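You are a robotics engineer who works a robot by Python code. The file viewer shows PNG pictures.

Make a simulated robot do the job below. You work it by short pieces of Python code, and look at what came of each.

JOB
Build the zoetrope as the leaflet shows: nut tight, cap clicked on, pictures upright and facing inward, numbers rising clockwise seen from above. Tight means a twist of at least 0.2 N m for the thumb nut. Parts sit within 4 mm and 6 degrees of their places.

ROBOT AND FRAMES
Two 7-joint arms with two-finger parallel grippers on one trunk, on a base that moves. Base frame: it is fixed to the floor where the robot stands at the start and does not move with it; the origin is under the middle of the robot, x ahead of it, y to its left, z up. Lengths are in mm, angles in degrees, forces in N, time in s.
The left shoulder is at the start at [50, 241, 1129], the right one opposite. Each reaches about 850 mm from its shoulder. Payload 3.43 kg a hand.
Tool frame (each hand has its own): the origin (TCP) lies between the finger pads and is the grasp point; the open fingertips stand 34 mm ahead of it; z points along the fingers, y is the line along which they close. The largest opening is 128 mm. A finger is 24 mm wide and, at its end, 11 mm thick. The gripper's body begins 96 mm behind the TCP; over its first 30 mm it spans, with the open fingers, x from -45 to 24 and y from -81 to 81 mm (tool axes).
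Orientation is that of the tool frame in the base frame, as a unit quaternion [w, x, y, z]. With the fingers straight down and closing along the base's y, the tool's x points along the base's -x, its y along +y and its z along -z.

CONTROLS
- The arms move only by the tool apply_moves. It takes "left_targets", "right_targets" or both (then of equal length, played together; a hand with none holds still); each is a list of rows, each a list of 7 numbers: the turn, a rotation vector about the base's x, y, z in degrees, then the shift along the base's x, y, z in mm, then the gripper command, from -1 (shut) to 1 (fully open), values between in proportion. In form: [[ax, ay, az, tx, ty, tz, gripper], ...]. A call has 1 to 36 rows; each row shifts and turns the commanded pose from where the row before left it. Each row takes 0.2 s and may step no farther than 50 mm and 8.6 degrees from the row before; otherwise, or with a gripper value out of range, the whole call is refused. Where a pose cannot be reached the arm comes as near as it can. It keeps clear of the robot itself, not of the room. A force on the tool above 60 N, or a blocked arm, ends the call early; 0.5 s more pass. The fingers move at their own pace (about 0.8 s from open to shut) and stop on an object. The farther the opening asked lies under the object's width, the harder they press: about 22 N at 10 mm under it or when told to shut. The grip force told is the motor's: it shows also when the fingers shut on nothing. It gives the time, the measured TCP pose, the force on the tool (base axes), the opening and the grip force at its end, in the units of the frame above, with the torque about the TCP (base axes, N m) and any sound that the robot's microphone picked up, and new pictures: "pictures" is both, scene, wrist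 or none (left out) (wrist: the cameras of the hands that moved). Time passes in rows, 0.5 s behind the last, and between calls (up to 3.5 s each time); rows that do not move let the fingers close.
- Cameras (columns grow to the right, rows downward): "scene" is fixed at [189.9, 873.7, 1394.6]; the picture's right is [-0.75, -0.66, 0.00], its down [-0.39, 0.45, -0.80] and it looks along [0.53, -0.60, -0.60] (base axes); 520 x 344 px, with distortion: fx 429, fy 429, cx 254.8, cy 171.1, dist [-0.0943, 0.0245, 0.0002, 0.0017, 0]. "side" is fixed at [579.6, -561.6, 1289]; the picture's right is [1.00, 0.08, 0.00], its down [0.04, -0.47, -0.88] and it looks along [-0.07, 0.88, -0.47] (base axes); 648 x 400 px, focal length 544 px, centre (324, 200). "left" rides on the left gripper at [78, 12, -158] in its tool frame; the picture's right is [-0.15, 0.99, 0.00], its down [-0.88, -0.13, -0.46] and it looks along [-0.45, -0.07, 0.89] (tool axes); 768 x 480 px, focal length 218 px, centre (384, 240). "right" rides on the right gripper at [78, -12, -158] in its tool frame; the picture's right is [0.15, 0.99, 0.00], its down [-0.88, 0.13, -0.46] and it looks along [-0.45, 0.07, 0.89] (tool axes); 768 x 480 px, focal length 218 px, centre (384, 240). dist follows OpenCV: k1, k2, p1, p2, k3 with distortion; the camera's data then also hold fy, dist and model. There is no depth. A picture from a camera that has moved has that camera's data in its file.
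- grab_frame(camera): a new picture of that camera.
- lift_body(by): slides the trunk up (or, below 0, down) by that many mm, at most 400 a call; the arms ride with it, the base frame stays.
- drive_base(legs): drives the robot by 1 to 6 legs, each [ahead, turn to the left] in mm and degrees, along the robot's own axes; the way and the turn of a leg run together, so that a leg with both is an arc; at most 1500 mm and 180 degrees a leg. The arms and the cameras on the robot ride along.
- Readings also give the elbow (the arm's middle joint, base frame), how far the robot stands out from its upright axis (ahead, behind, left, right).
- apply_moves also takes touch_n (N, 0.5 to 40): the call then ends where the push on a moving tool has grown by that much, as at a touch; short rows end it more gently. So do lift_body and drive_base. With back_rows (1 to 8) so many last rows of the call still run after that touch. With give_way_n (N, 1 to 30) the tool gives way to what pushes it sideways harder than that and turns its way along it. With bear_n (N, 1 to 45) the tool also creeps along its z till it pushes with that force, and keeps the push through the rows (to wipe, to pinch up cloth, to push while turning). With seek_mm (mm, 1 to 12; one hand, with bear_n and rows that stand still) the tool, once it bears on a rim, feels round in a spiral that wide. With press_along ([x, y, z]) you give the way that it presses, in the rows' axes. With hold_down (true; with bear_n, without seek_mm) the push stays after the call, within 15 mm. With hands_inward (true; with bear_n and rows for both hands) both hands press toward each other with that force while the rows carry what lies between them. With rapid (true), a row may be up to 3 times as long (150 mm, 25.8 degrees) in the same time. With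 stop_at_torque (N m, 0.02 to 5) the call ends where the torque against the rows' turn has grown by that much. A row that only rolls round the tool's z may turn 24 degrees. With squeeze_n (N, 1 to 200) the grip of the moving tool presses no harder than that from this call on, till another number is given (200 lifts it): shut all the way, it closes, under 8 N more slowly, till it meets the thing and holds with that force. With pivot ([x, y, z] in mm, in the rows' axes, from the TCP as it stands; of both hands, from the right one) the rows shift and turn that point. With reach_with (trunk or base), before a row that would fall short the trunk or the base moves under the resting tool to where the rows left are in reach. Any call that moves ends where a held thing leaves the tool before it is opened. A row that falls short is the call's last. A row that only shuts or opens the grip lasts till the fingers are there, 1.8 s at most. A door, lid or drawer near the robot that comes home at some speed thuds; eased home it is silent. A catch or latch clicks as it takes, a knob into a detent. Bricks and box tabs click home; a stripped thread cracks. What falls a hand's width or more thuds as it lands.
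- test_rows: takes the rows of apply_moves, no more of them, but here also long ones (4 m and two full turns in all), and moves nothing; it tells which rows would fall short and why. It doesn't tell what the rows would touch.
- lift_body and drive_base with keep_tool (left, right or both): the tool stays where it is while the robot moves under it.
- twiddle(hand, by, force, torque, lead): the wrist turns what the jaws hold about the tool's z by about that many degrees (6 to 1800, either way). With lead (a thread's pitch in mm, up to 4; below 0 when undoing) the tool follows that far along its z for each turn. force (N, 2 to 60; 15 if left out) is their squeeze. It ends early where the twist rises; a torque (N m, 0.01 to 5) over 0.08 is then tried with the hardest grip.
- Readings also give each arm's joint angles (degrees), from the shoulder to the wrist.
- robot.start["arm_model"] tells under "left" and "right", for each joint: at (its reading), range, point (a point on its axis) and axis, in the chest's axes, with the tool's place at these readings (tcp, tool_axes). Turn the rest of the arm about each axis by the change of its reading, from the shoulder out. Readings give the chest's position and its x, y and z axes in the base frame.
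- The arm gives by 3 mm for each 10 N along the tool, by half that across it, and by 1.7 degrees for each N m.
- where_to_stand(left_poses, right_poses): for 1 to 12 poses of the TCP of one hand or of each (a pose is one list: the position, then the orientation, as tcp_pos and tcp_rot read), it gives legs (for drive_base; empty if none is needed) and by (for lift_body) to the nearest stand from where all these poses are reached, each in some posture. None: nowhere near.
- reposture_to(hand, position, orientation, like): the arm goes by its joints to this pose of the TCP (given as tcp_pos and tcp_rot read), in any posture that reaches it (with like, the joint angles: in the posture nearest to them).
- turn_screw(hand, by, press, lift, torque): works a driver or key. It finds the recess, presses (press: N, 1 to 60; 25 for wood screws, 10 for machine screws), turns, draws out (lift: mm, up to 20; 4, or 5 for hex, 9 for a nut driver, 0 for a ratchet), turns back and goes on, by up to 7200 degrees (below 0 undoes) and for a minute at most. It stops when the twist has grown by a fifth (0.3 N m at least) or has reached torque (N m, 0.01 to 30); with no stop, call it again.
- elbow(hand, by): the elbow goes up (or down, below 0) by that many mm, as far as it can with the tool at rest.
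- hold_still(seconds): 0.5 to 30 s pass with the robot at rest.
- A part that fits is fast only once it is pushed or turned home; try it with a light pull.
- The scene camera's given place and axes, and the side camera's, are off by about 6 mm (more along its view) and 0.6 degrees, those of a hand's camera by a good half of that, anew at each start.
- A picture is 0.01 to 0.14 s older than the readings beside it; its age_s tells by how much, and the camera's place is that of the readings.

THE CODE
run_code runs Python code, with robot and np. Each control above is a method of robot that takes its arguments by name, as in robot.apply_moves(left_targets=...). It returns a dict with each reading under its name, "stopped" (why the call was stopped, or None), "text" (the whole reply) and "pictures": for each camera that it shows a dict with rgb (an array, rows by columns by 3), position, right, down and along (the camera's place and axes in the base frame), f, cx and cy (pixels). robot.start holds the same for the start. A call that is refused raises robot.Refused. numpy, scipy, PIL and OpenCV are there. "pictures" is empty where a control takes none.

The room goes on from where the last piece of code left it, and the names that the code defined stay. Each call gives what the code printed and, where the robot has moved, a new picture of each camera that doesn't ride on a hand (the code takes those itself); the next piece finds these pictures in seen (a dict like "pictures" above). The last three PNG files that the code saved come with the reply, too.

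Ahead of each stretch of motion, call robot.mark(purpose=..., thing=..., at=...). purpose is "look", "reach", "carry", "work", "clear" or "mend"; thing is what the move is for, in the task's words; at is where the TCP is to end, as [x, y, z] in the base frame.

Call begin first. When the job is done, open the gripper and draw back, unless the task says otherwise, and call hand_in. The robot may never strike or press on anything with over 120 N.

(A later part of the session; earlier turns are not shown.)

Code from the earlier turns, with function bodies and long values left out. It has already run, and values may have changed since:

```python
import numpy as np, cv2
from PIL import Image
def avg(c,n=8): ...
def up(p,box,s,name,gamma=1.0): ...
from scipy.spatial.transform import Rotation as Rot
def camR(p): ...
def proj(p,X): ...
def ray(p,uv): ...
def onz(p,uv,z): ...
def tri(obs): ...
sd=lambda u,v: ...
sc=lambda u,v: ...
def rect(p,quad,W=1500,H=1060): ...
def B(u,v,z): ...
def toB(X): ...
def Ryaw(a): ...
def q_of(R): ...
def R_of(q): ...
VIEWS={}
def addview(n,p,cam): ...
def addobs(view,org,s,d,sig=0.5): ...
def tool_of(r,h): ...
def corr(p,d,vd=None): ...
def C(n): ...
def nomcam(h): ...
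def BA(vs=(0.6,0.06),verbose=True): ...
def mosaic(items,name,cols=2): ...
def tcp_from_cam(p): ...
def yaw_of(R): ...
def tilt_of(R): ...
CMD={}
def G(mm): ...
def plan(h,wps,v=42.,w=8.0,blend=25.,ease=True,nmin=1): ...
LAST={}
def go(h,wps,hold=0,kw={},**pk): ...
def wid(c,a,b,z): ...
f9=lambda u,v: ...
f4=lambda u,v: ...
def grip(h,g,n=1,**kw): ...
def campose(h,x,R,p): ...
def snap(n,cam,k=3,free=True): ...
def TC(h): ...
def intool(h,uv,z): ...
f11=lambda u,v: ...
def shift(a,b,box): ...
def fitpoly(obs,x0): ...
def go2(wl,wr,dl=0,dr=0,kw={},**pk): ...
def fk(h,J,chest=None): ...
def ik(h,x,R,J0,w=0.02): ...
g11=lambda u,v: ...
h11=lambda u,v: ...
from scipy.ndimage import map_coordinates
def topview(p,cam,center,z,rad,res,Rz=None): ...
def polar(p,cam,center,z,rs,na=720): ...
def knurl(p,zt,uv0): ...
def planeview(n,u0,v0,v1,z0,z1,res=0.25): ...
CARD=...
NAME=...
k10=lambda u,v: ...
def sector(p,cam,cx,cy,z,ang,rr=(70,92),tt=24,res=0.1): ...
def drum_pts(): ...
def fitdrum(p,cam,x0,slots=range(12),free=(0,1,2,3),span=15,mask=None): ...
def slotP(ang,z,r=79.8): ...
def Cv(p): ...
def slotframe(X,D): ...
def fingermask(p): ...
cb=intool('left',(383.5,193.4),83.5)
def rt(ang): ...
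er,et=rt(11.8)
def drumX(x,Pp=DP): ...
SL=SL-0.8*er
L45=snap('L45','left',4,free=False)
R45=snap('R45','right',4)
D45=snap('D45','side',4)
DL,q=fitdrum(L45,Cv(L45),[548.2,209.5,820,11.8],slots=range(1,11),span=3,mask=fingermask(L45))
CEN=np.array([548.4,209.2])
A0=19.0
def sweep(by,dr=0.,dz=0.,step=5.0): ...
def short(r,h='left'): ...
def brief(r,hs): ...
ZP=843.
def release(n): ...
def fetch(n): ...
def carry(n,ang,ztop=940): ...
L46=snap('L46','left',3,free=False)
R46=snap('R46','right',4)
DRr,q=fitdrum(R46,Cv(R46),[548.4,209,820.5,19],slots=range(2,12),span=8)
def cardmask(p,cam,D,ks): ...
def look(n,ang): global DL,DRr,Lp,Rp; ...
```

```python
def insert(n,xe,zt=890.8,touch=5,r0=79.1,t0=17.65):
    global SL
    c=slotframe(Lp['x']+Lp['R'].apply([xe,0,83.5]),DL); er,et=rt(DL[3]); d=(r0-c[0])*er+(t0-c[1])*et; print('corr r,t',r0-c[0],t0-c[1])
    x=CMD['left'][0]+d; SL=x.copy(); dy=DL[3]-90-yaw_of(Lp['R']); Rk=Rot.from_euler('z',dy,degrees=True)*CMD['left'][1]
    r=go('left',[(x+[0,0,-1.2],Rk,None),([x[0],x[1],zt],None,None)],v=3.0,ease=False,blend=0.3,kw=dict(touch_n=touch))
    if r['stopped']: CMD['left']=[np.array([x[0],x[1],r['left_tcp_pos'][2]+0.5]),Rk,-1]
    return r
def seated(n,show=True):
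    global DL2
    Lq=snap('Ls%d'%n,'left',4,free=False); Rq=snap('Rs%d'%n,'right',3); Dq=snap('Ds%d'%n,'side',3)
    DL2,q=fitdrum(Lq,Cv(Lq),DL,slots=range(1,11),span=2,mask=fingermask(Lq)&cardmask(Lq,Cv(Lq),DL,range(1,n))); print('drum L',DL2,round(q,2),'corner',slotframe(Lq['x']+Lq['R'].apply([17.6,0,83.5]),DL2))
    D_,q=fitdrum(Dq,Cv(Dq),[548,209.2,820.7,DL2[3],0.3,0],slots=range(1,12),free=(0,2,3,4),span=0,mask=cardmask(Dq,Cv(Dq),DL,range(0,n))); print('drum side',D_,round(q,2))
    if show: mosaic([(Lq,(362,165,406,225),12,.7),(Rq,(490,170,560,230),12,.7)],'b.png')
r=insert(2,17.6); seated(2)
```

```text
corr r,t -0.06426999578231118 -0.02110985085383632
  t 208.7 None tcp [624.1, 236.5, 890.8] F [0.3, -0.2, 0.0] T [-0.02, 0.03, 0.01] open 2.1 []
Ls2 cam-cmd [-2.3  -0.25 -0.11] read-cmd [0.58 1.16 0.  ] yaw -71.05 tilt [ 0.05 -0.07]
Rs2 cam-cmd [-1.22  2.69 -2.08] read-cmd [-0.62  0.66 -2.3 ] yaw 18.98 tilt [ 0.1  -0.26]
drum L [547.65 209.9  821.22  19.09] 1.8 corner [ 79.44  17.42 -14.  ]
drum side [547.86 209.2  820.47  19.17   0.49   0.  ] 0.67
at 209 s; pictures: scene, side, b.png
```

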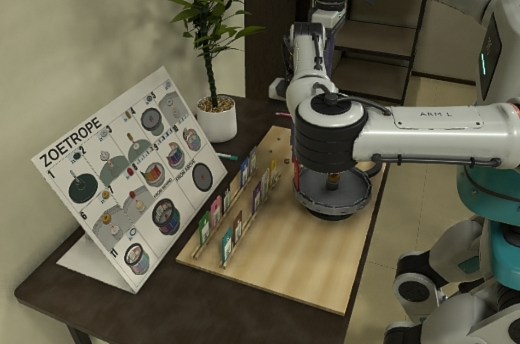

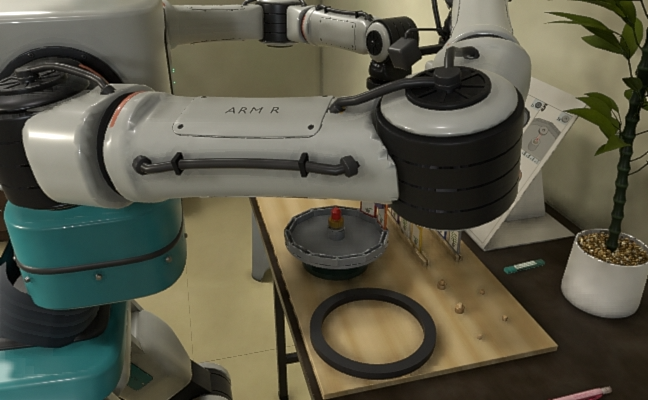

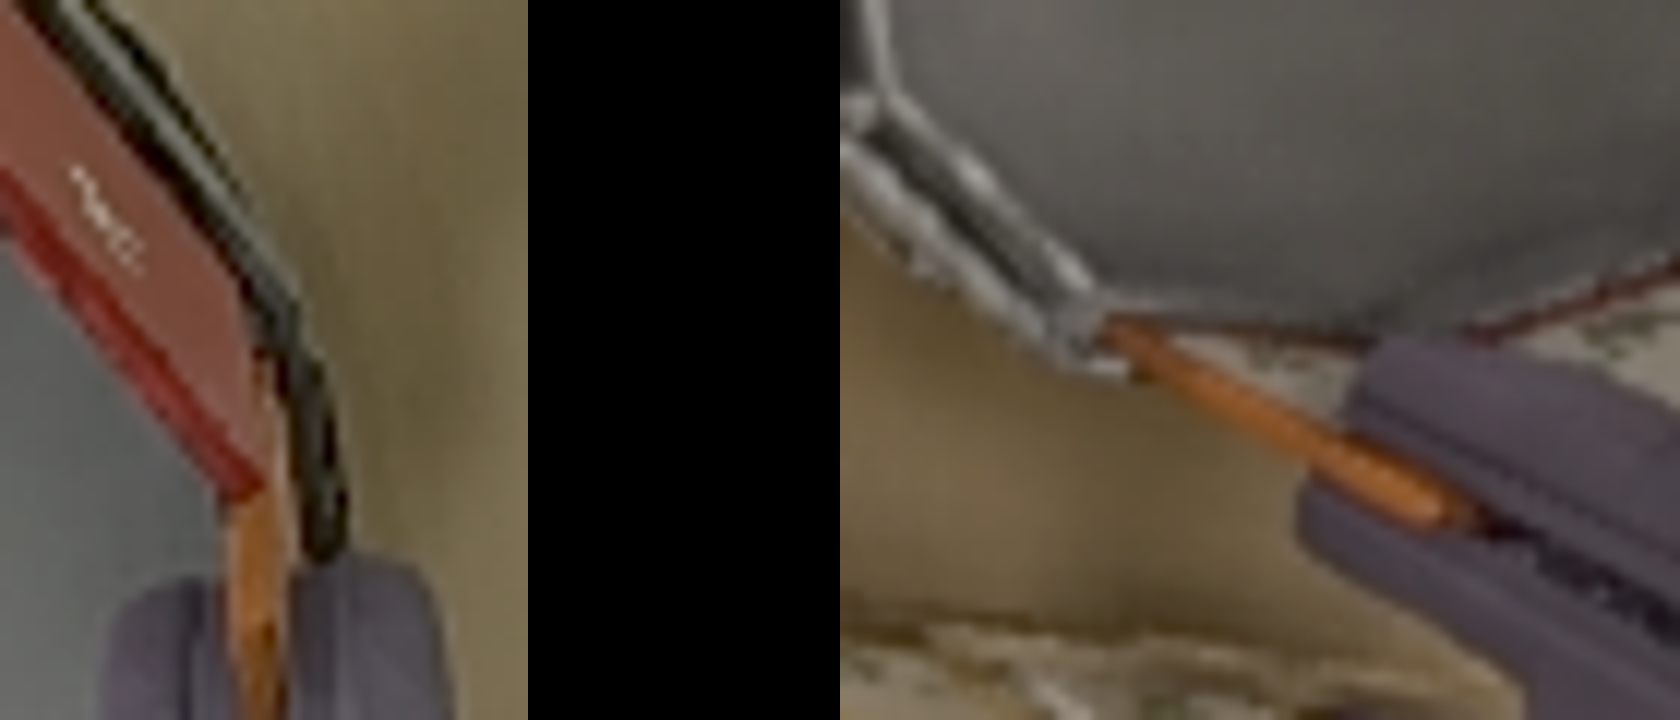

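```python
def nextcard(n,ztop=940):
    """card n-1 is seated and still held: turn the drum, let go, fetch card n, bring it over the slot"""
    robot.mark(purpose="work",thing=f"drum (turn the next slot round by card {n-1})",at=list(slotP(49,891)))
    r=sweep(A0+30-DL2[3]); assert not r['stopped']
    r=release(n-1)
    r=fetch(n); assert not r['stopped'] and 1<r['left_opening']<4
    global Lg
    Lg=snap('Lg%d'%n,'left',3,free=False); Rq=snap('Rg%d'%n,'right',3)
    D0_=[CEN[0],CEN[1],820.7,A0]
    D_,q=fitdrum(Rq,Cv(Rq),D0_,slots=range(0,12),span=8,mask=cardmask(Rq,Cv(Rq),D0_,range(1,n))); print('drum R',D_,round(q,2))
    ang=D_[3]-0.15 if q>0.8 else A0
    assert abs(ang-A0)<4
    r=carry(n,ang,ztop); assert not r['stopped']
    xe=look(n,ang); return xe
xe=nextcard(3)
```

```text
t 210.4 None tcp [599.3, 270.6, 891.1] F [-0.6, -0.6, -0.2] T [-0.09, 0.06, 0.04] open 2.1 []
  t 211.2 None tcp [599.3, 270.7, 891.0] F [-0.5, 0.5, -0.2] T [0.0, -0.02, 0.0] open 14.0 []
  t 213.7 None tcp [685.6, 247.9, 841.0] F [-0.8, 0.3, 0.2] T [0.04, -0.02, 0.0] open 14.0 []
  t 214.4 None tcp [685.1, 249.9, 842.0] F [1.6, -0.6, 0.3] T [0.03, -0.1, -0.04] open 2.2 []
Lg3 cam-cmd [ 0.69  0.62 -2.06] read-cmd [ 0.17  2.16 -1.  ] yaw -70.88 tilt [0.3  0.08]
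Rg3 cam-cmd [-1.15  2.78 -2.2 ] read-cmd [-0.52  0.76 -2.4 ] yaw 18.99 tilt [ 0.04 -0.27]
drum R [548.04 209.08 820.52  19.2 ] 1.49
  t 216.2 None tcp [623.3, 237.0, 906.7] F [-0.8, -0.5, -0.4] T [-0.02, -0.01, 0.04] open 2.2 []
Lc3 cam-cmd [ 0.08 -0.07 -1.08] read-cmd [-0.34  1.81 -1.8 ] yaw -70.94 tilt [0.14 0.02]
Rc3 cam-cmd [-1.14  2.67 -2.2 ] read-cmd [-0.52  0.66 -2.4 ] yaw 18.98 tilt [ 0.04 -0.27]
drum L [548.41 209.44 821.08  19.42] 1.71
drum R [548.13 209.04 820.59  19.23] 1.53
edge x 19.25 near corner (r,t,z) [79.91 18.91  3.19] yaw diff -0.36
at 216 s; pictures: scene, side, b.png
```

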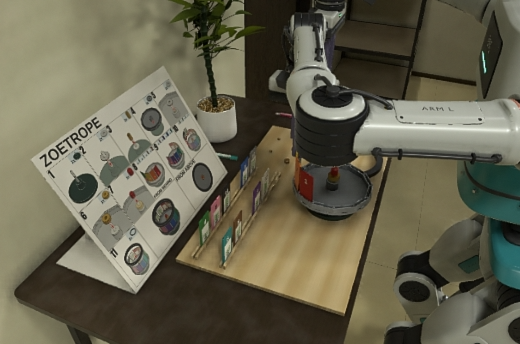

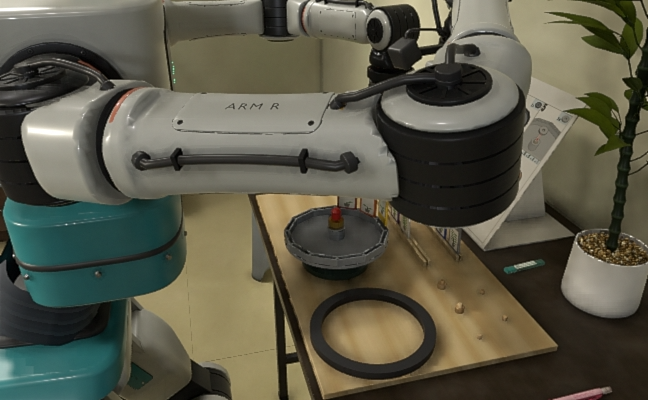

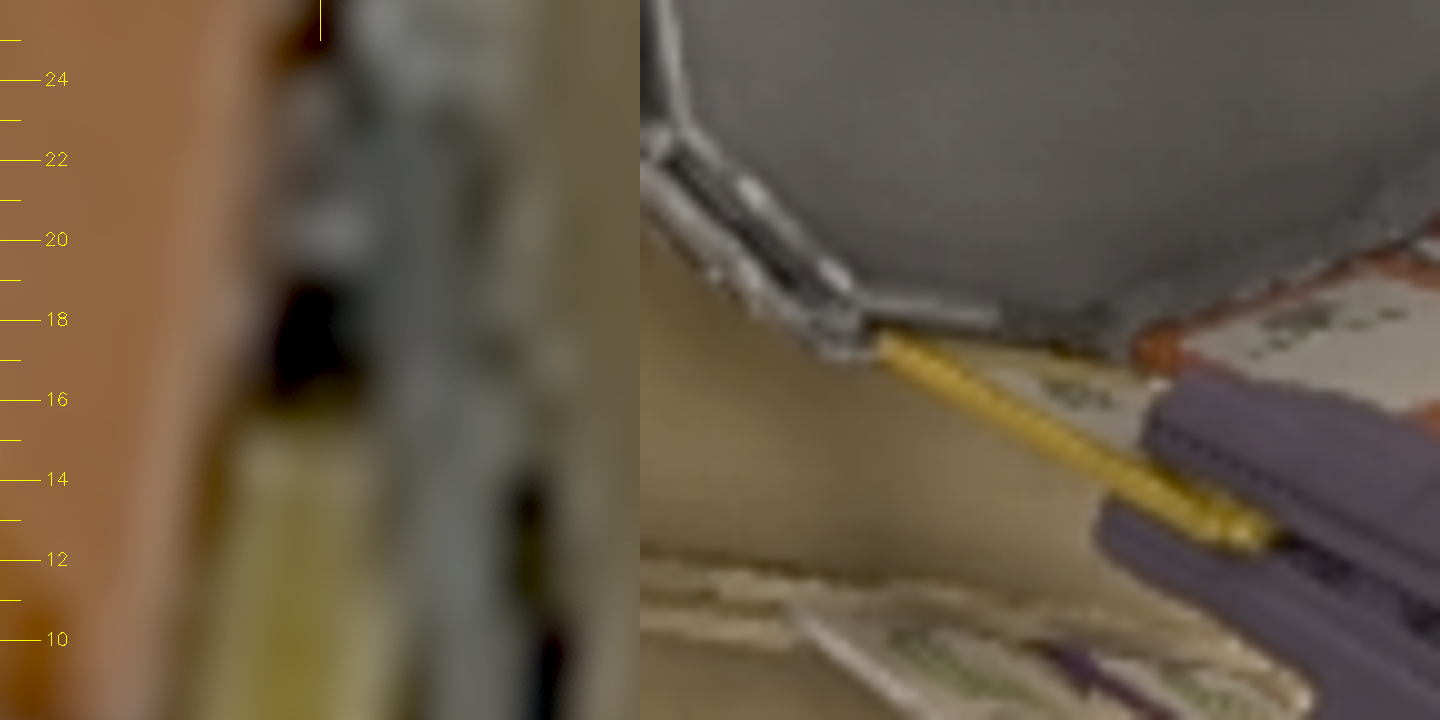

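```python
r=insert(3,16.15,zt=889.4); seated(3)
```

```text
corr r,t -0.7935607962144928 1.8449324335087152
  t 218.0 None tcp [621.8, 237.8, 887.5] F [0.3, 0.1, 0.8] T [0.03, -0.07, 0.02] open 2.2 []
Ls3 cam-cmd [-0.05  0.16 -0.77] read-cmd [-0.48  1.14 -1.9 ] yaw -70.87 tilt [0.15 0.05]
Rs3 cam-cmd [-1.22  2.81 -2.08] read-cmd [-0.62  0.76 -2.3 ] yaw 18.99 tilt [ 0.1  -0.26]
drum L [547.6  209.72 820.51  19.22] 1.65 corner [ 79.61  19.16 -15.94]
drum side [547.67 209.2  820.82  19.08   0.52   0.  ] 0.68
at 218 s; pictures: scene, side, b.png
```

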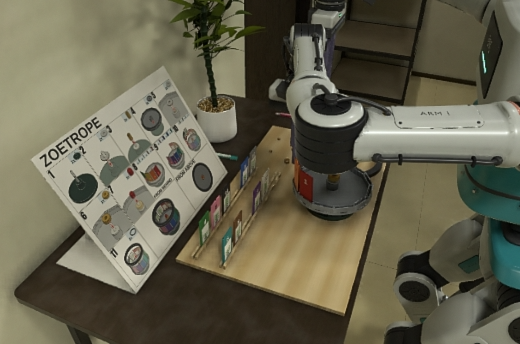

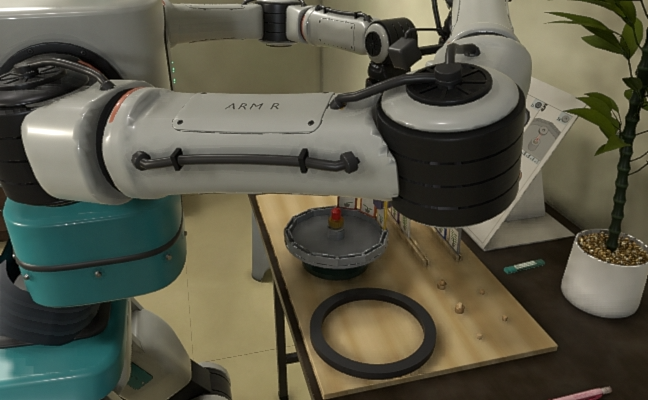

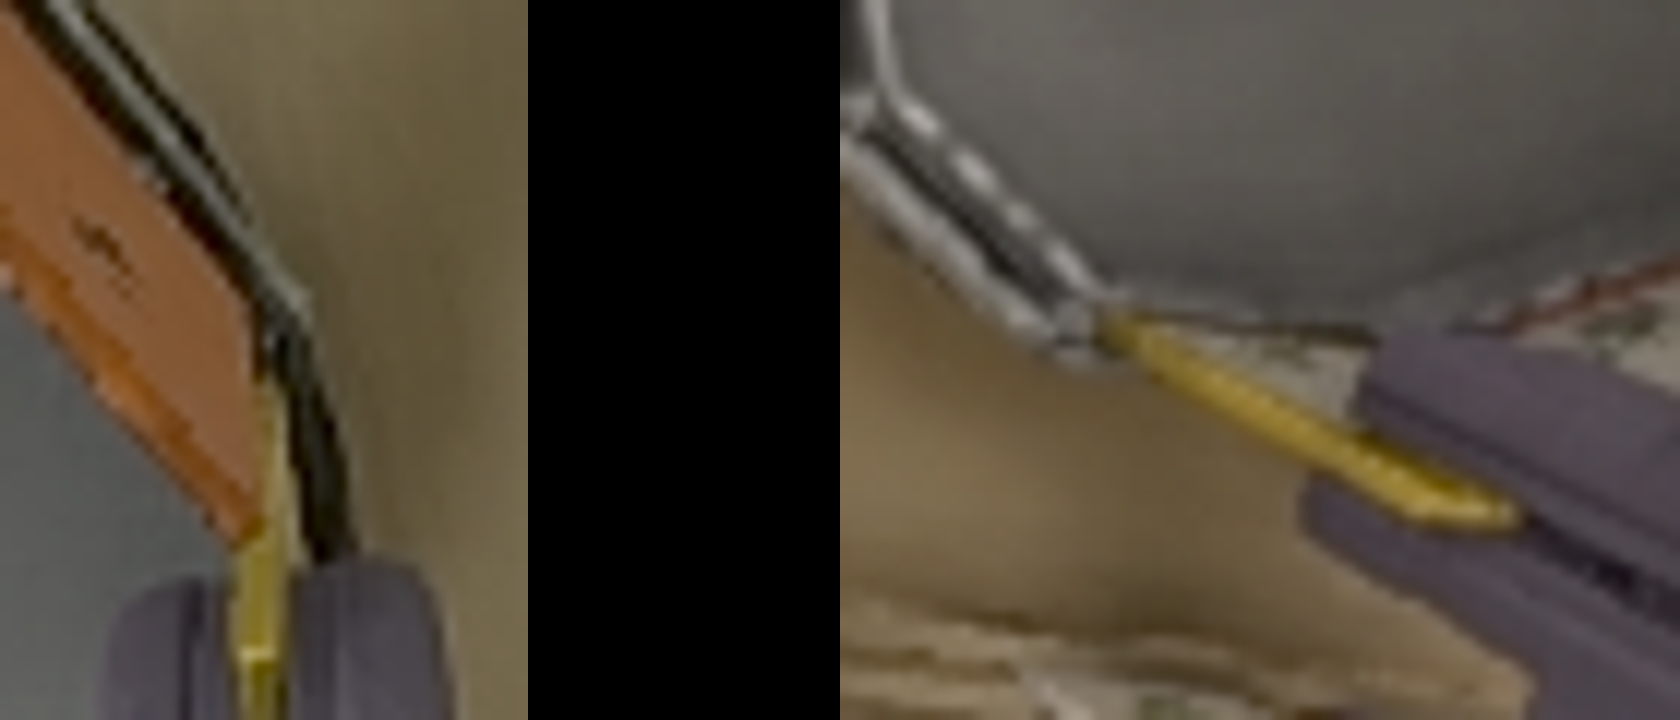

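```python
xe=nextcard(4)
```

```text
t 219.9 None tcp [599.6, 272.4, 888.4] F [0.6, -0.3, -0.4] T [-0.01, -0.01, -0.02] open 2.2 []
  t 220.6 None tcp [599.8, 272.2, 888.4] F [0.2, -0.3, -0.7] T [0.03, 0.0, 0.02] open 14.1 []
  t 223.4 None tcp [667.2, 480.8, 841.1] F [-0.2, 0.3, -0.9] T [-0.02, -0.02, 0.03] open 14.1 []
  t 224.2 None tcp [666.1, 480.5, 842.7] F [3.6, 1.2, 0.3] T [0.05, -0.21, 0.01] open 1.8 []
Lg4 cam-cmd [0.15 0.55 0.09] read-cmd [-1.31  1.26 -0.3 ] yaw -70.95 tilt [0.63 0.08]
Rg4 cam-cmd [-1.03  2.77 -2.19] read-cmd [-0.42  0.76 -2.4 ] yaw 18.98 tilt [ 0.1  -0.26]
drum R [548.27 208.71 819.97  19.14] 1.51
  t 227.2 None tcp [622.9, 236.6, 909.1] F [-0.1, 0.0, -1.1] T [0.0, 0.0, -0.02] open 1.8 []
Lc4 cam-cmd [-1.11  0.49 -0.08] read-cmd [-0.77  1.5   0.6 ] yaw -70.92 tilt [ 0.21 -0.16]
Rc4 cam-cmd [-1.14  2.69 -2.09] read-cmd [-0.52  0.66 -2.3 ] yaw 18.99 tilt [ 0.1  -0.26]
drum L [548.89 208.44 820.09  18.88] 1.66
drum R [548.45 208.49 820.24  18.99] 1.58
edge x 19.25 near corner (r,t,z) [79.25 20.58  4.97] yaw diff 0.20
at 227 s; pictures: scene, side, b.png
```

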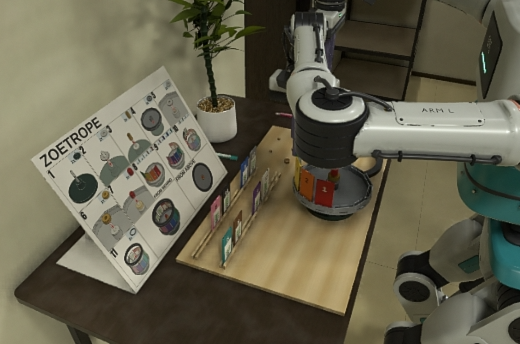

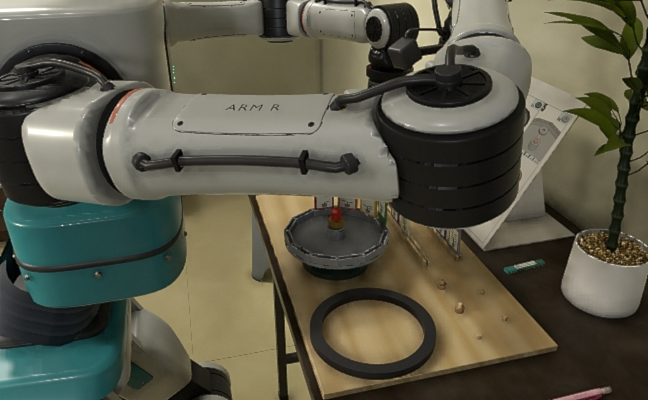

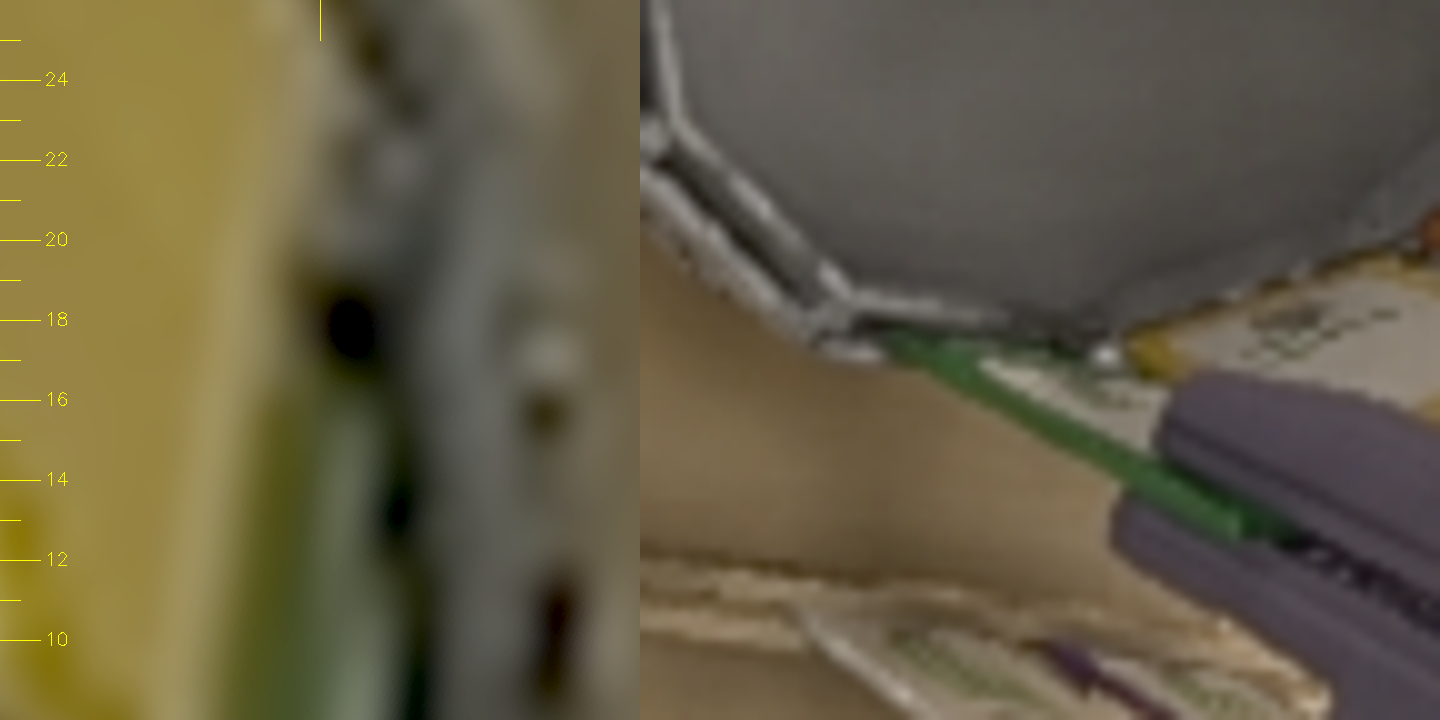

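```python
CARD={k:(u+0.7,v) for k,(u,v) in CARD.items()}
def cycle(n,xe,zt,ztop=940):
    r=insert(n,xe,zt=zt); seated(n,show=bool(r['stopped']))
    if r['stopped'] or r['left_wrist_force'][2]>3: print('NOT SEATED'); return None
    return nextcard(n+1,ztop)
xe=cycle(4,16.65,889.8)
```

```text
corr r,t -0.1604206731070832 -0.33138776266565273
  t 229.0 None tcp [623.8, 236.4, 888.2] F [-0.8, -0.2, 0.9] T [-0.02, 0.03, 0.02] open 1.8 []
Ls4 cam-cmd [-0.09 -0.25 -1.24] read-cmd [ 0.18  1.66 -1.6 ] yaw -71.45 tilt [ 0.17 -0.19]
Rs4 cam-cmd [-1.3   2.7  -2.07] read-cmd [-0.72  0.66 -2.2 ] yaw 18.99 tilt [ 0.11 -0.26]
drum L [547.97 208.78 820.64  18.66] 1.59 corner [ 80.43  18.29 -15.83]
drum side [548.19 209.2  821.1   18.63   1.09   0.  ] 0.67
  t 231.2 None tcp [598.9, 270.4, 888.5] F [-0.4, -0.6, 0.9] T [-0.02, 0.1, -0.05] open 1.8 []
  t 231.9 None tcp [598.9, 270.4, 888.5] F [1.3, -1.0, 0.0] T [0.0, 0.02, -0.01] open 14.3 []
  t 234.9 None tcp [603.7, 484.3, 841.4] F [0.1, 0.3, 0.8] T [-0.02, -0.03, 0.0] open 14.3 []
  t 235.6 None tcp [603.2, 485.0, 842.0] F [2.1, 0.4, 0.7] T [0.09, -0.14, 0.01] open 1.7 []
Lg5 cam-cmd [-0.01  0.06 -0.75] read-cmd [-0.6   1.64 -1.  ] yaw -71.06 tilt [0.4  0.02]
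Rg5 cam-cmd [-1.03  2.77 -2.19] read-cmd [-0.42  0.76 -2.4 ] yaw 18.99 tilt [ 0.1  -0.26]
drum R [548.14 208.58 819.84  18.51] 1.63
  t 238.7 None tcp [625.6, 236.1, 906.9] F [-0.5, 0.3, 0.6] T [-0.01, 0.0, 0.0] open 1.7 []
Lc5 cam-cmd [-0.11  2.12 -1.15] read-cmd [ 1.65  1.82 -1.6 ] yaw -71.54 tilt [ 0.47 -0.33]
Rc5 cam-cmd [-1.3   2.79 -2.07] read-cmd [-0.62  0.76 -2.2 ] yaw 18.99 tilt [ 0.11 -0.26]
drum L [547.63 207.86 820.46  18.6 ] 1.57
drum R [548.47 208.37 820.29  18.74] 1.56
edge x 16.25 near corner (r,t,z) [81.98 17.09  3.72] yaw diff -0.14
at 239 s; pictures: scene, side, b.png
```

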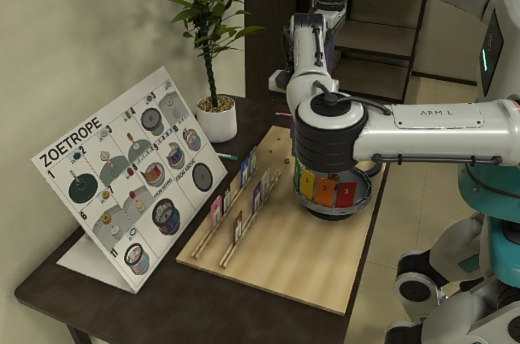

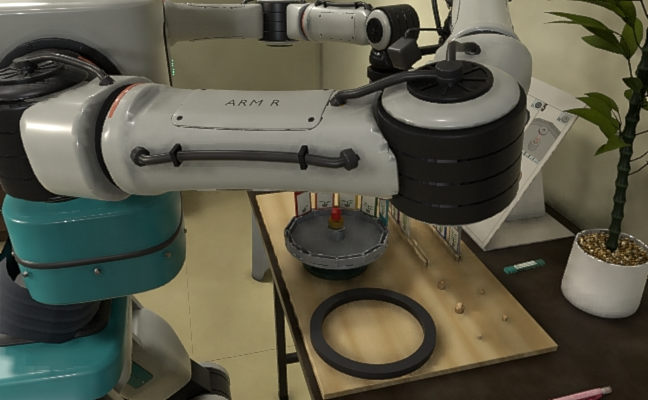

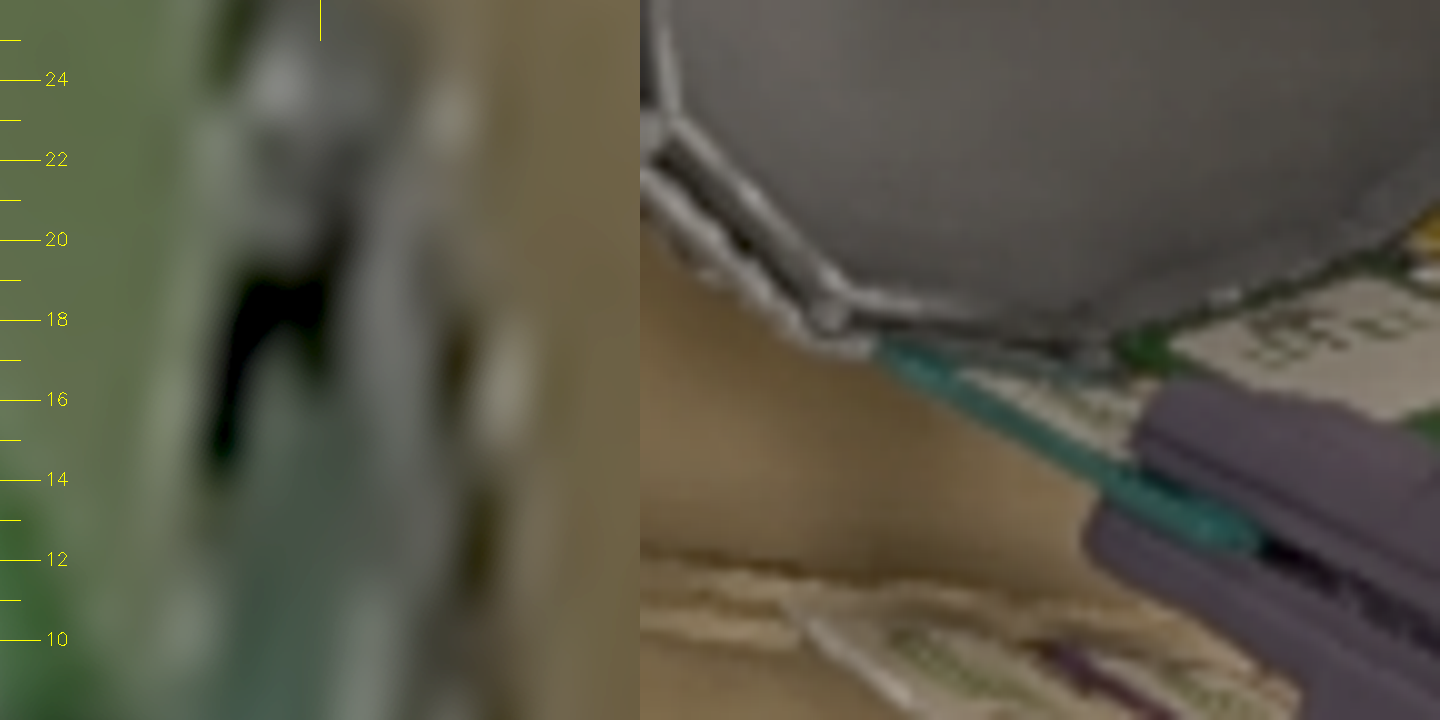

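```python
def farcorner(n,u,v,zb,D=None):
    p=VIEWS['Rc%d'%n]; D0_=[CEN[0],CEN[1],820.5,19]
    D,q=fitdrum(p,Cv(p),D0_,slots=range(1,12),span=3,mask=cardmask(p,Cv(p),D0_,range(0,n)))
    return slotframe(onz(Cv(p),(490+(u-640)/10,165+v/10),zb),D)
for n,u,v,zg in((2,882,340,843.3),(3,874,342,841.3),(4,890,345,842.3),(5,878,348,841.9)):
    zb=VIEWS['Lc%d'%n]['x'][2]-(zg-759.8); print(n,round(zb,1),farcorner(n,u,v,zb))
up(Lp,(240,110,430,270),7,'a.png',0.7)
```

```text
2 824.4 [ 80.62 -16.24   3.65]
3 826.3 [ 80.67 -18.95   5.67]
4 826.1 [ 80.9  -15.4    5.91]
5 825.7 [ 81.74 -16.14   5.41]
at 239 s; pictures: a.png
```

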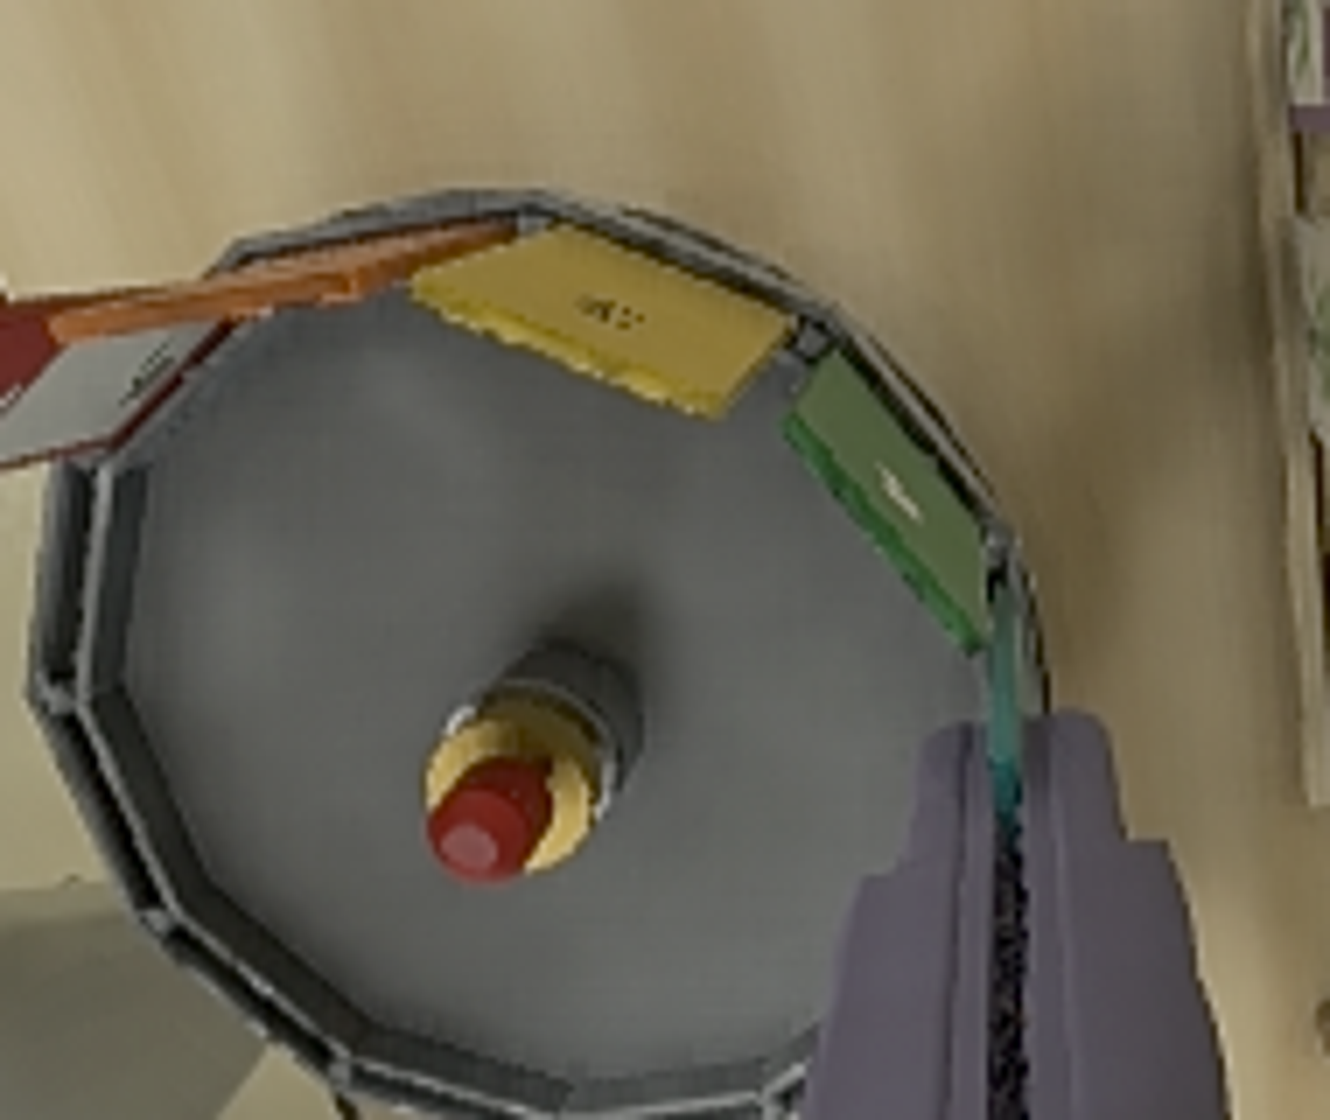

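```python
def insert(n,dr,dt,zt=890.8,touch=5):
    global SL
    er,et=rt(DL[3]); d=dr*er+dt*et
    x=CMD['left'][0]+d; SL=x.copy(); ang=(DL[3]+DRr[3]-0.1)/2; dy=ang-90-yaw_of(Lp['R']); Rk=Rot.from_euler('z',dy,degrees=True)*CMD['left'][1]
    r=go('left',[(x+[0,0,-1.2],Rk,None),([x[0],x[1],zt],None,None)],v=3.0,ease=False,blend=0.3,kw=dict(touch_n=touch))
    if r['stopped']: CMD['left']=[np.array([x[0],x[1],r['left_tcp_pos'][2]+0.5]),Rk,-1]
    return r
def cycle(n,dr,dt,zt,ztop=940):
    r=insert(n,dr,dt,zt=zt); seated(n,show=bool(r['stopped']))
    if r['stopped'] or r['left_wrist_force'][2]>3: print('NOT SEATED'); return None
    return nextcard(n+1,ztop)
xe=cycle(5,-1.8,0.0,889.8)
```

```text
t 240.5 None tcp [622.7, 234.6, 888.3] F [0.2, 0.4, 0.8] T [0.02, -0.05, -0.01] open 1.7 []
Ls5 cam-cmd [-0.33 -0.07 -0.25] read-cmd [ 0.46  0.9  -1.5 ] yaw -71.59 tilt [0.19 0.09]
Rs5 cam-cmd [-1.22  2.79 -2.08] read-cmd [-0.62  0.76 -2.3 ] yaw 18.99 tilt [ 0.1  -0.26]
drum L [547.1  208.34 820.59  18.43] 1.58 corner [ 79.81  18.31 -15.16]
drum side [547.68 209.2  820.85  18.36   0.69   0.  ] 0.74
  t 242.5 None tcp [599.8, 269.5, 889.2] F [1.5, 1.6, 0.5] T [0.09, -0.05, -0.01] open 1.7 []
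  t 243.3 None tcp [600.1, 269.3, 888.5] F [-0.5, -0.5, 0.2] T [0.0, 0.03, -0.02] open 14.0 []
  t 245.7 None tcp [731.7, 292.4, 842.3] F [0.5, -0.3, -0.3] T [0.02, 0.04, 0.05] open 14.0 []
  t 246.4 None tcp [734.4, 293.1, 843.5] F [0.8, 0.0, 0.2] T [0.04, -0.08, -0.01] open 2.3 []
Lg6 cam-cmd [-0.12  0.52  0.35] read-cmd [1.35 2.04 0.5 ] yaw -70.92 tilt [ 0.22 -0.02]
Rg6 cam-cmd [-1.13  2.78 -2.09] read-cmd [-0.42  0.76 -2.3 ] yaw 18.99 tilt [ 0.1  -0.26]
drum R [548.19 207.98 820.64  18.44] 1.4
  t 248.6 None tcp [621.6, 236.4, 906.9] F [0.0, 1.1, -0.5] T [-0.03, -0.02, -0.01] open 2.3 []
Lc6 cam-cmd [-1.47  1.29  0.12] read-cmd [-2.38  2.21 -1.6 ] yaw -71.87 tilt [ 0.09 -0.03]
Rc6 cam-cmd [-1.19  2.85 -1.86] read-cmd [-0.52  0.86 -2.  ] yaw 18.99 tilt [ 0.11 -0.25]
drum L [547.51 207.06 819.06  18.28] 1.51
drum R [547.99 208.36 819.57  18.5 ] 1.53
edge x 16.0 near corner (r,t,z) [80.62 18.82  5.55] yaw diff -0.15
at 249 s; pictures: scene, side, b.png
```

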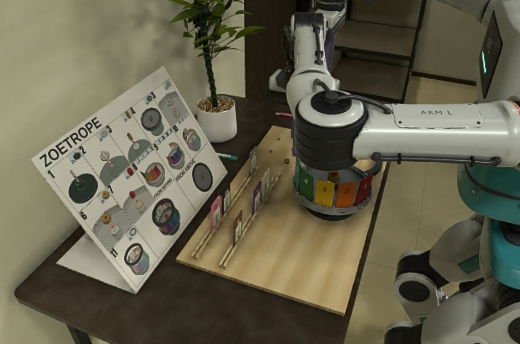

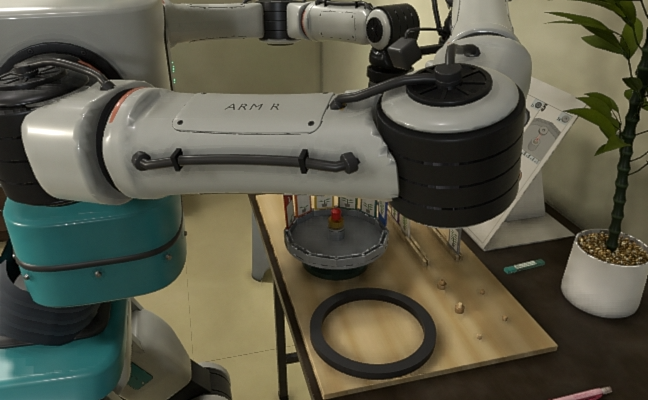

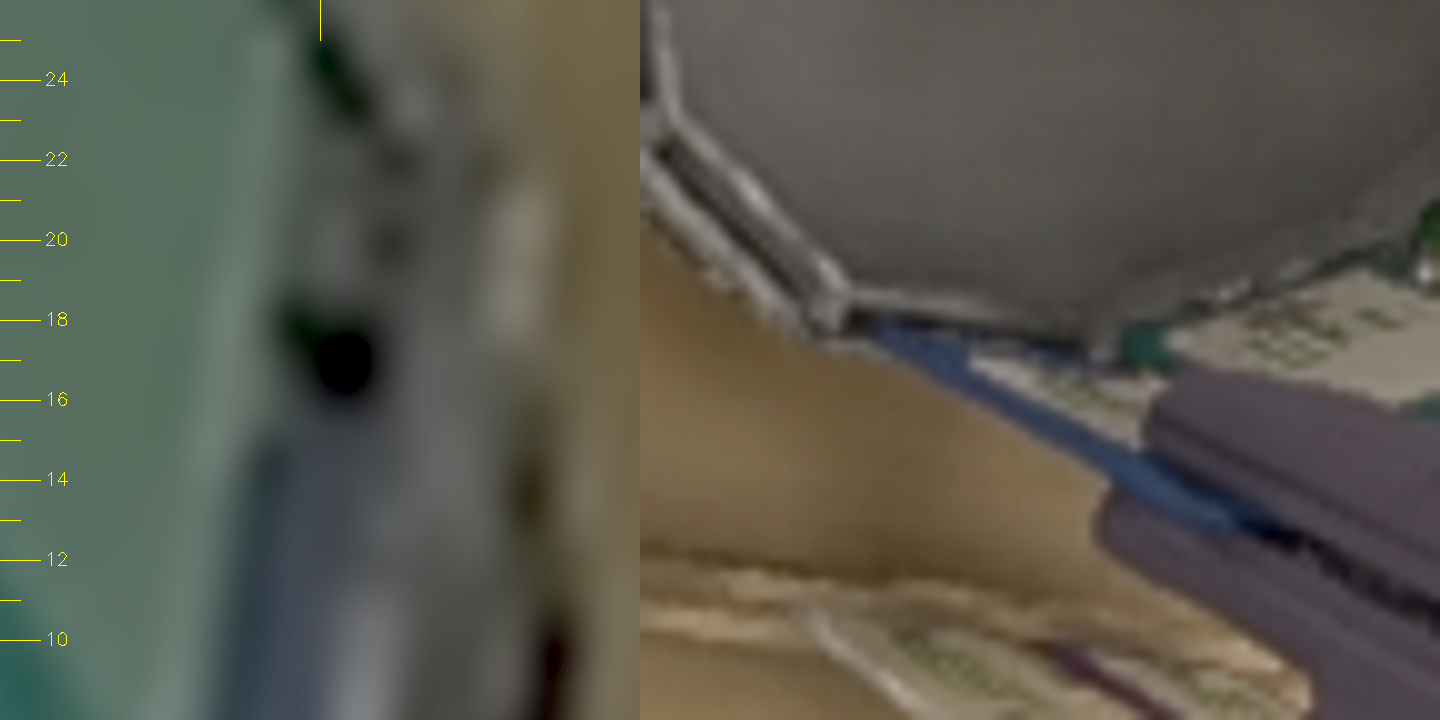

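```python
def fc(n,u,v,zg):
    zb=VIEWS['Lc%d'%n]['x'][2]-(zg-759.8); c=farcorner(n,u,v,zb); print('R says dr %.2f dt %.2f'%(80.7-c[0],-16.3-c[1]),c); return 80.7-c[0],-16.3-c[1]
a,b=fc(6,872,333,843.2)
assert abs(a)<1.2 and abs(b-0.5)<1.2
xe=cycle(6,(a+0)/2,(b+0.55*2)/3,890.6)
```

```text
R says dr 0.14 dt 0.71 [ 80.56 -17.01   5.16]
  t 250.3 None tcp [622.8, 236.1, 888.5] F [-1.0, 0.0, 0.7] T [0.02, 0.05, -0.01] open 2.3 []
Ls6 cam-cmd [-0.89  0.77  0.16] read-cmd [-1.05  1.32 -2.1 ] yaw -71.91 tilt [ 0.06 -0.02]
Rs6 cam-cmd [-1.2   2.7  -2.07] read-cmd [-0.62  0.66 -2.3 ] yaw 18.99 tilt [ 0.11 -0.26]
drum L [547.25 208.74 820.65  17.57] 1.53 corner [ 80.2   20.54 -14.53]
drum side [548.26 209.2  822.12  17.94   0.42   0.  ] 0.65
  t 252.3 None tcp [598.9, 269.8, 888.4] F [-0.4, -0.3, 0.4] T [-0.05, 0.02, -0.03] open 2.3 []
  t 253.0 None tcp [598.8, 269.9, 888.3] F [-0.7, -1.0, 0.5] T [0.0, -0.01, 0.02] open 13.9 []
  t 255.5 None tcp [653.9, 344.2, 842.1] F [0.7, 0.1, 0.4] T [-0.01, 0.0, 0.01] open 13.9 []
  t 256.3 None tcp [653.8, 344.1, 842.1] F [0.8, -0.3, 0.2] T [-0.01, 0.0, 0.0] open 2.1 []
Lg7 cam-cmd [-0.63 -0.98 -0.34] read-cmd [ 0.92  2.06 -0.9 ] yaw -70.96 tilt [0.37 0.12]
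Rg7 cam-cmd [-1.22  2.79 -2.08] read-cmd [-0.62  0.76 -2.3 ] yaw 18.99 tilt [ 0.1  -0.26]
drum R [548.2  208.66 820.47  19.38] 1.58
  t 258.6 None tcp [622.8, 237.8, 906.7] F [-0.2, -0.3, 0.0] T [-0.01, 0.02, 0.02] open 2.1 []
Lc7 cam-cmd [-1.24  0.17 -1.37] read-cmd [-0.76  2.39 -1.8 ] yaw -70.96 tilt [ 0.17 -0.02]
Rc7 cam-cmd [-1.32  2.66 -2.19] read-cmd [-0.72  0.66 -2.4 ] yaw 18.98 tilt [ 0.1  -0.27]
drum L [548.56 210.53 823.35  19.16] 1.43
drum R [548.37 208.57 820.8   19.15] 1.48
edge x 18.5 near corner (r,t,z) [79.02 18.04  0.83] yaw diff -0.12
at 259 s; pictures: scene, side, b.png
```

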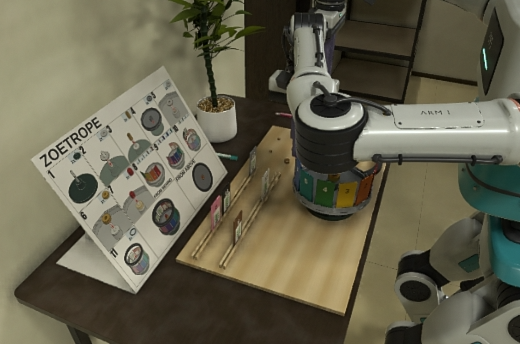

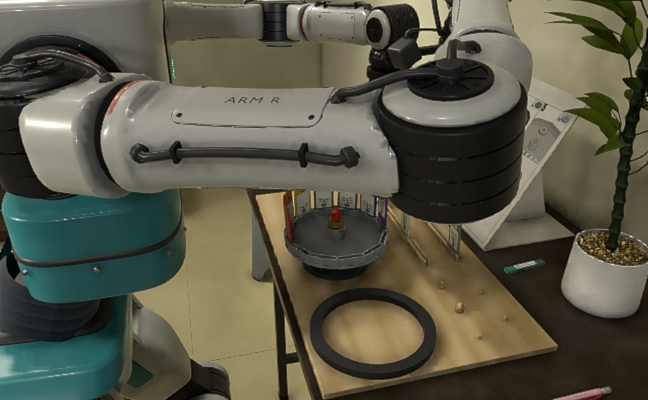

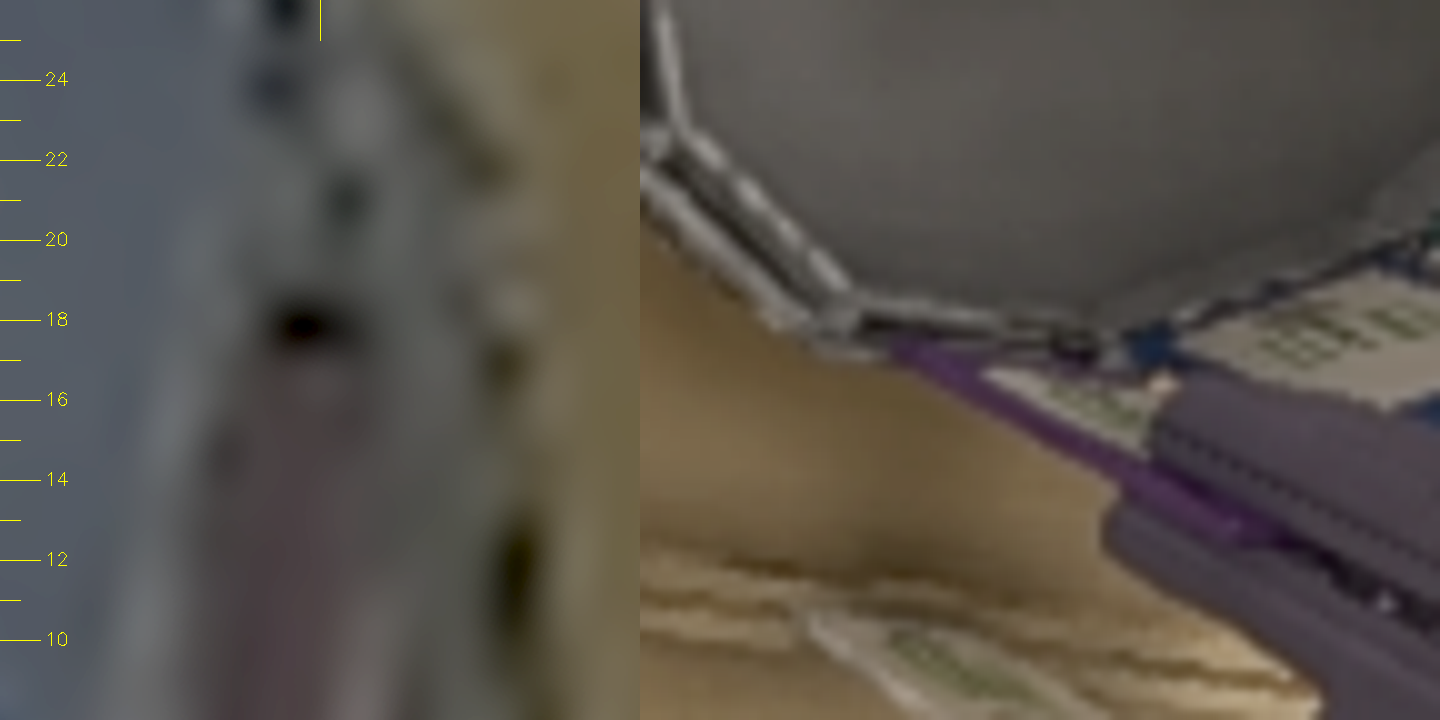

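```python
a,b=fc(7,892,347,842.3)
assert abs(a+0.7)<1.2 and abs(b+0.6)<1.2
xe=cycle(7,(a-0.7)/2,(b-0.6*2)/3,890.0)
```

```text
R says dr -0.53 dt -1.56 [ 81.23 -14.74   4.36]
  t 260.5 None tcp [622.3, 235.4, 888.5] F [0.1, -0.2, 0.5] T [0.0, 0.01, -0.02] open 2.1 []
Ls7 cam-cmd [-0.05  0.62  0.03] read-cmd [-0.98  1.06 -1.5 ] yaw -70.93 tilt [ 0.16 -0.06]
Rs7 cam-cmd [-1.22  2.69 -2.08] read-cmd [-0.62  0.66 -2.3 ] yaw 18.99 tilt [ 0.1  -0.26]
drum L [547.77 209.57 819.92  19.04] 1.5 corner [ 79.44  17.18 -14.19]
drum side [547.82 209.2  820.08  18.81  -0.06   0.  ] 0.62
  t 262.3 None tcp [601.2, 270.3, 889.4] F [0.0, 0.7, 0.5] T [0.01, 0.05, -0.08] open 2.1 []
  t 263.1 None tcp [601.4, 270.1, 889.6] F [0.3, -0.9, -0.3] T [-0.01, 0.01, -0.01] open 14.0 []
  t 265.7 None tcp [682.8, 434.0, 840.6] F [-0.7, 0.0, -0.3] T [-0.03, 0.02, 0.0] open 14.0 []
  t 266.5 None tcp [685.3, 433.4, 842.8] F [1.4, 0.3, 1.1] T [0.03, -0.12, 0.05] open 2.0 []
Lg8 cam-cmd [-0.74  1.14  0.62] read-cmd [ 0.99  1.11 -0.2 ] yaw -71.06 tilt [ 0.59 -0.06]
Rg8 cam-cmd [-1.14  2.69 -2.19] read-cmd [-0.52  0.66 -2.4 ] yaw 18.99 tilt [ 0.1  -0.26]
drum R [548.45 208.79 820.25  17.92] 1.51
  t 269.3 None tcp [623.2, 233.0, 907.9] F [-1.0, 0.0, 0.6] T [-0.02, -0.03, -0.02] open 2.0 []
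Lc8 cam-cmd [-0.5  -1.91  2.13] read-cmd [-1.   -0.49 -0.6 ] yaw -72.36 tilt [ 0.14 -0.07]
Rc8 cam-cmd [-1.14  2.79 -2.19] read-cmd [-0.52  0.76 -2.4 ] yaw 18.99 tilt [ 0.1  -0.26]
drum L [548.44 211.09 822.72  18.32] 1.36
drum R [548.75 208.33 821.34  17.77] 1.51
edge x 17.5 near corner (r,t,z) [78.79 14.35  2.63] yaw diff -0.69
at 269 s; pictures: scene, side, b.png
```

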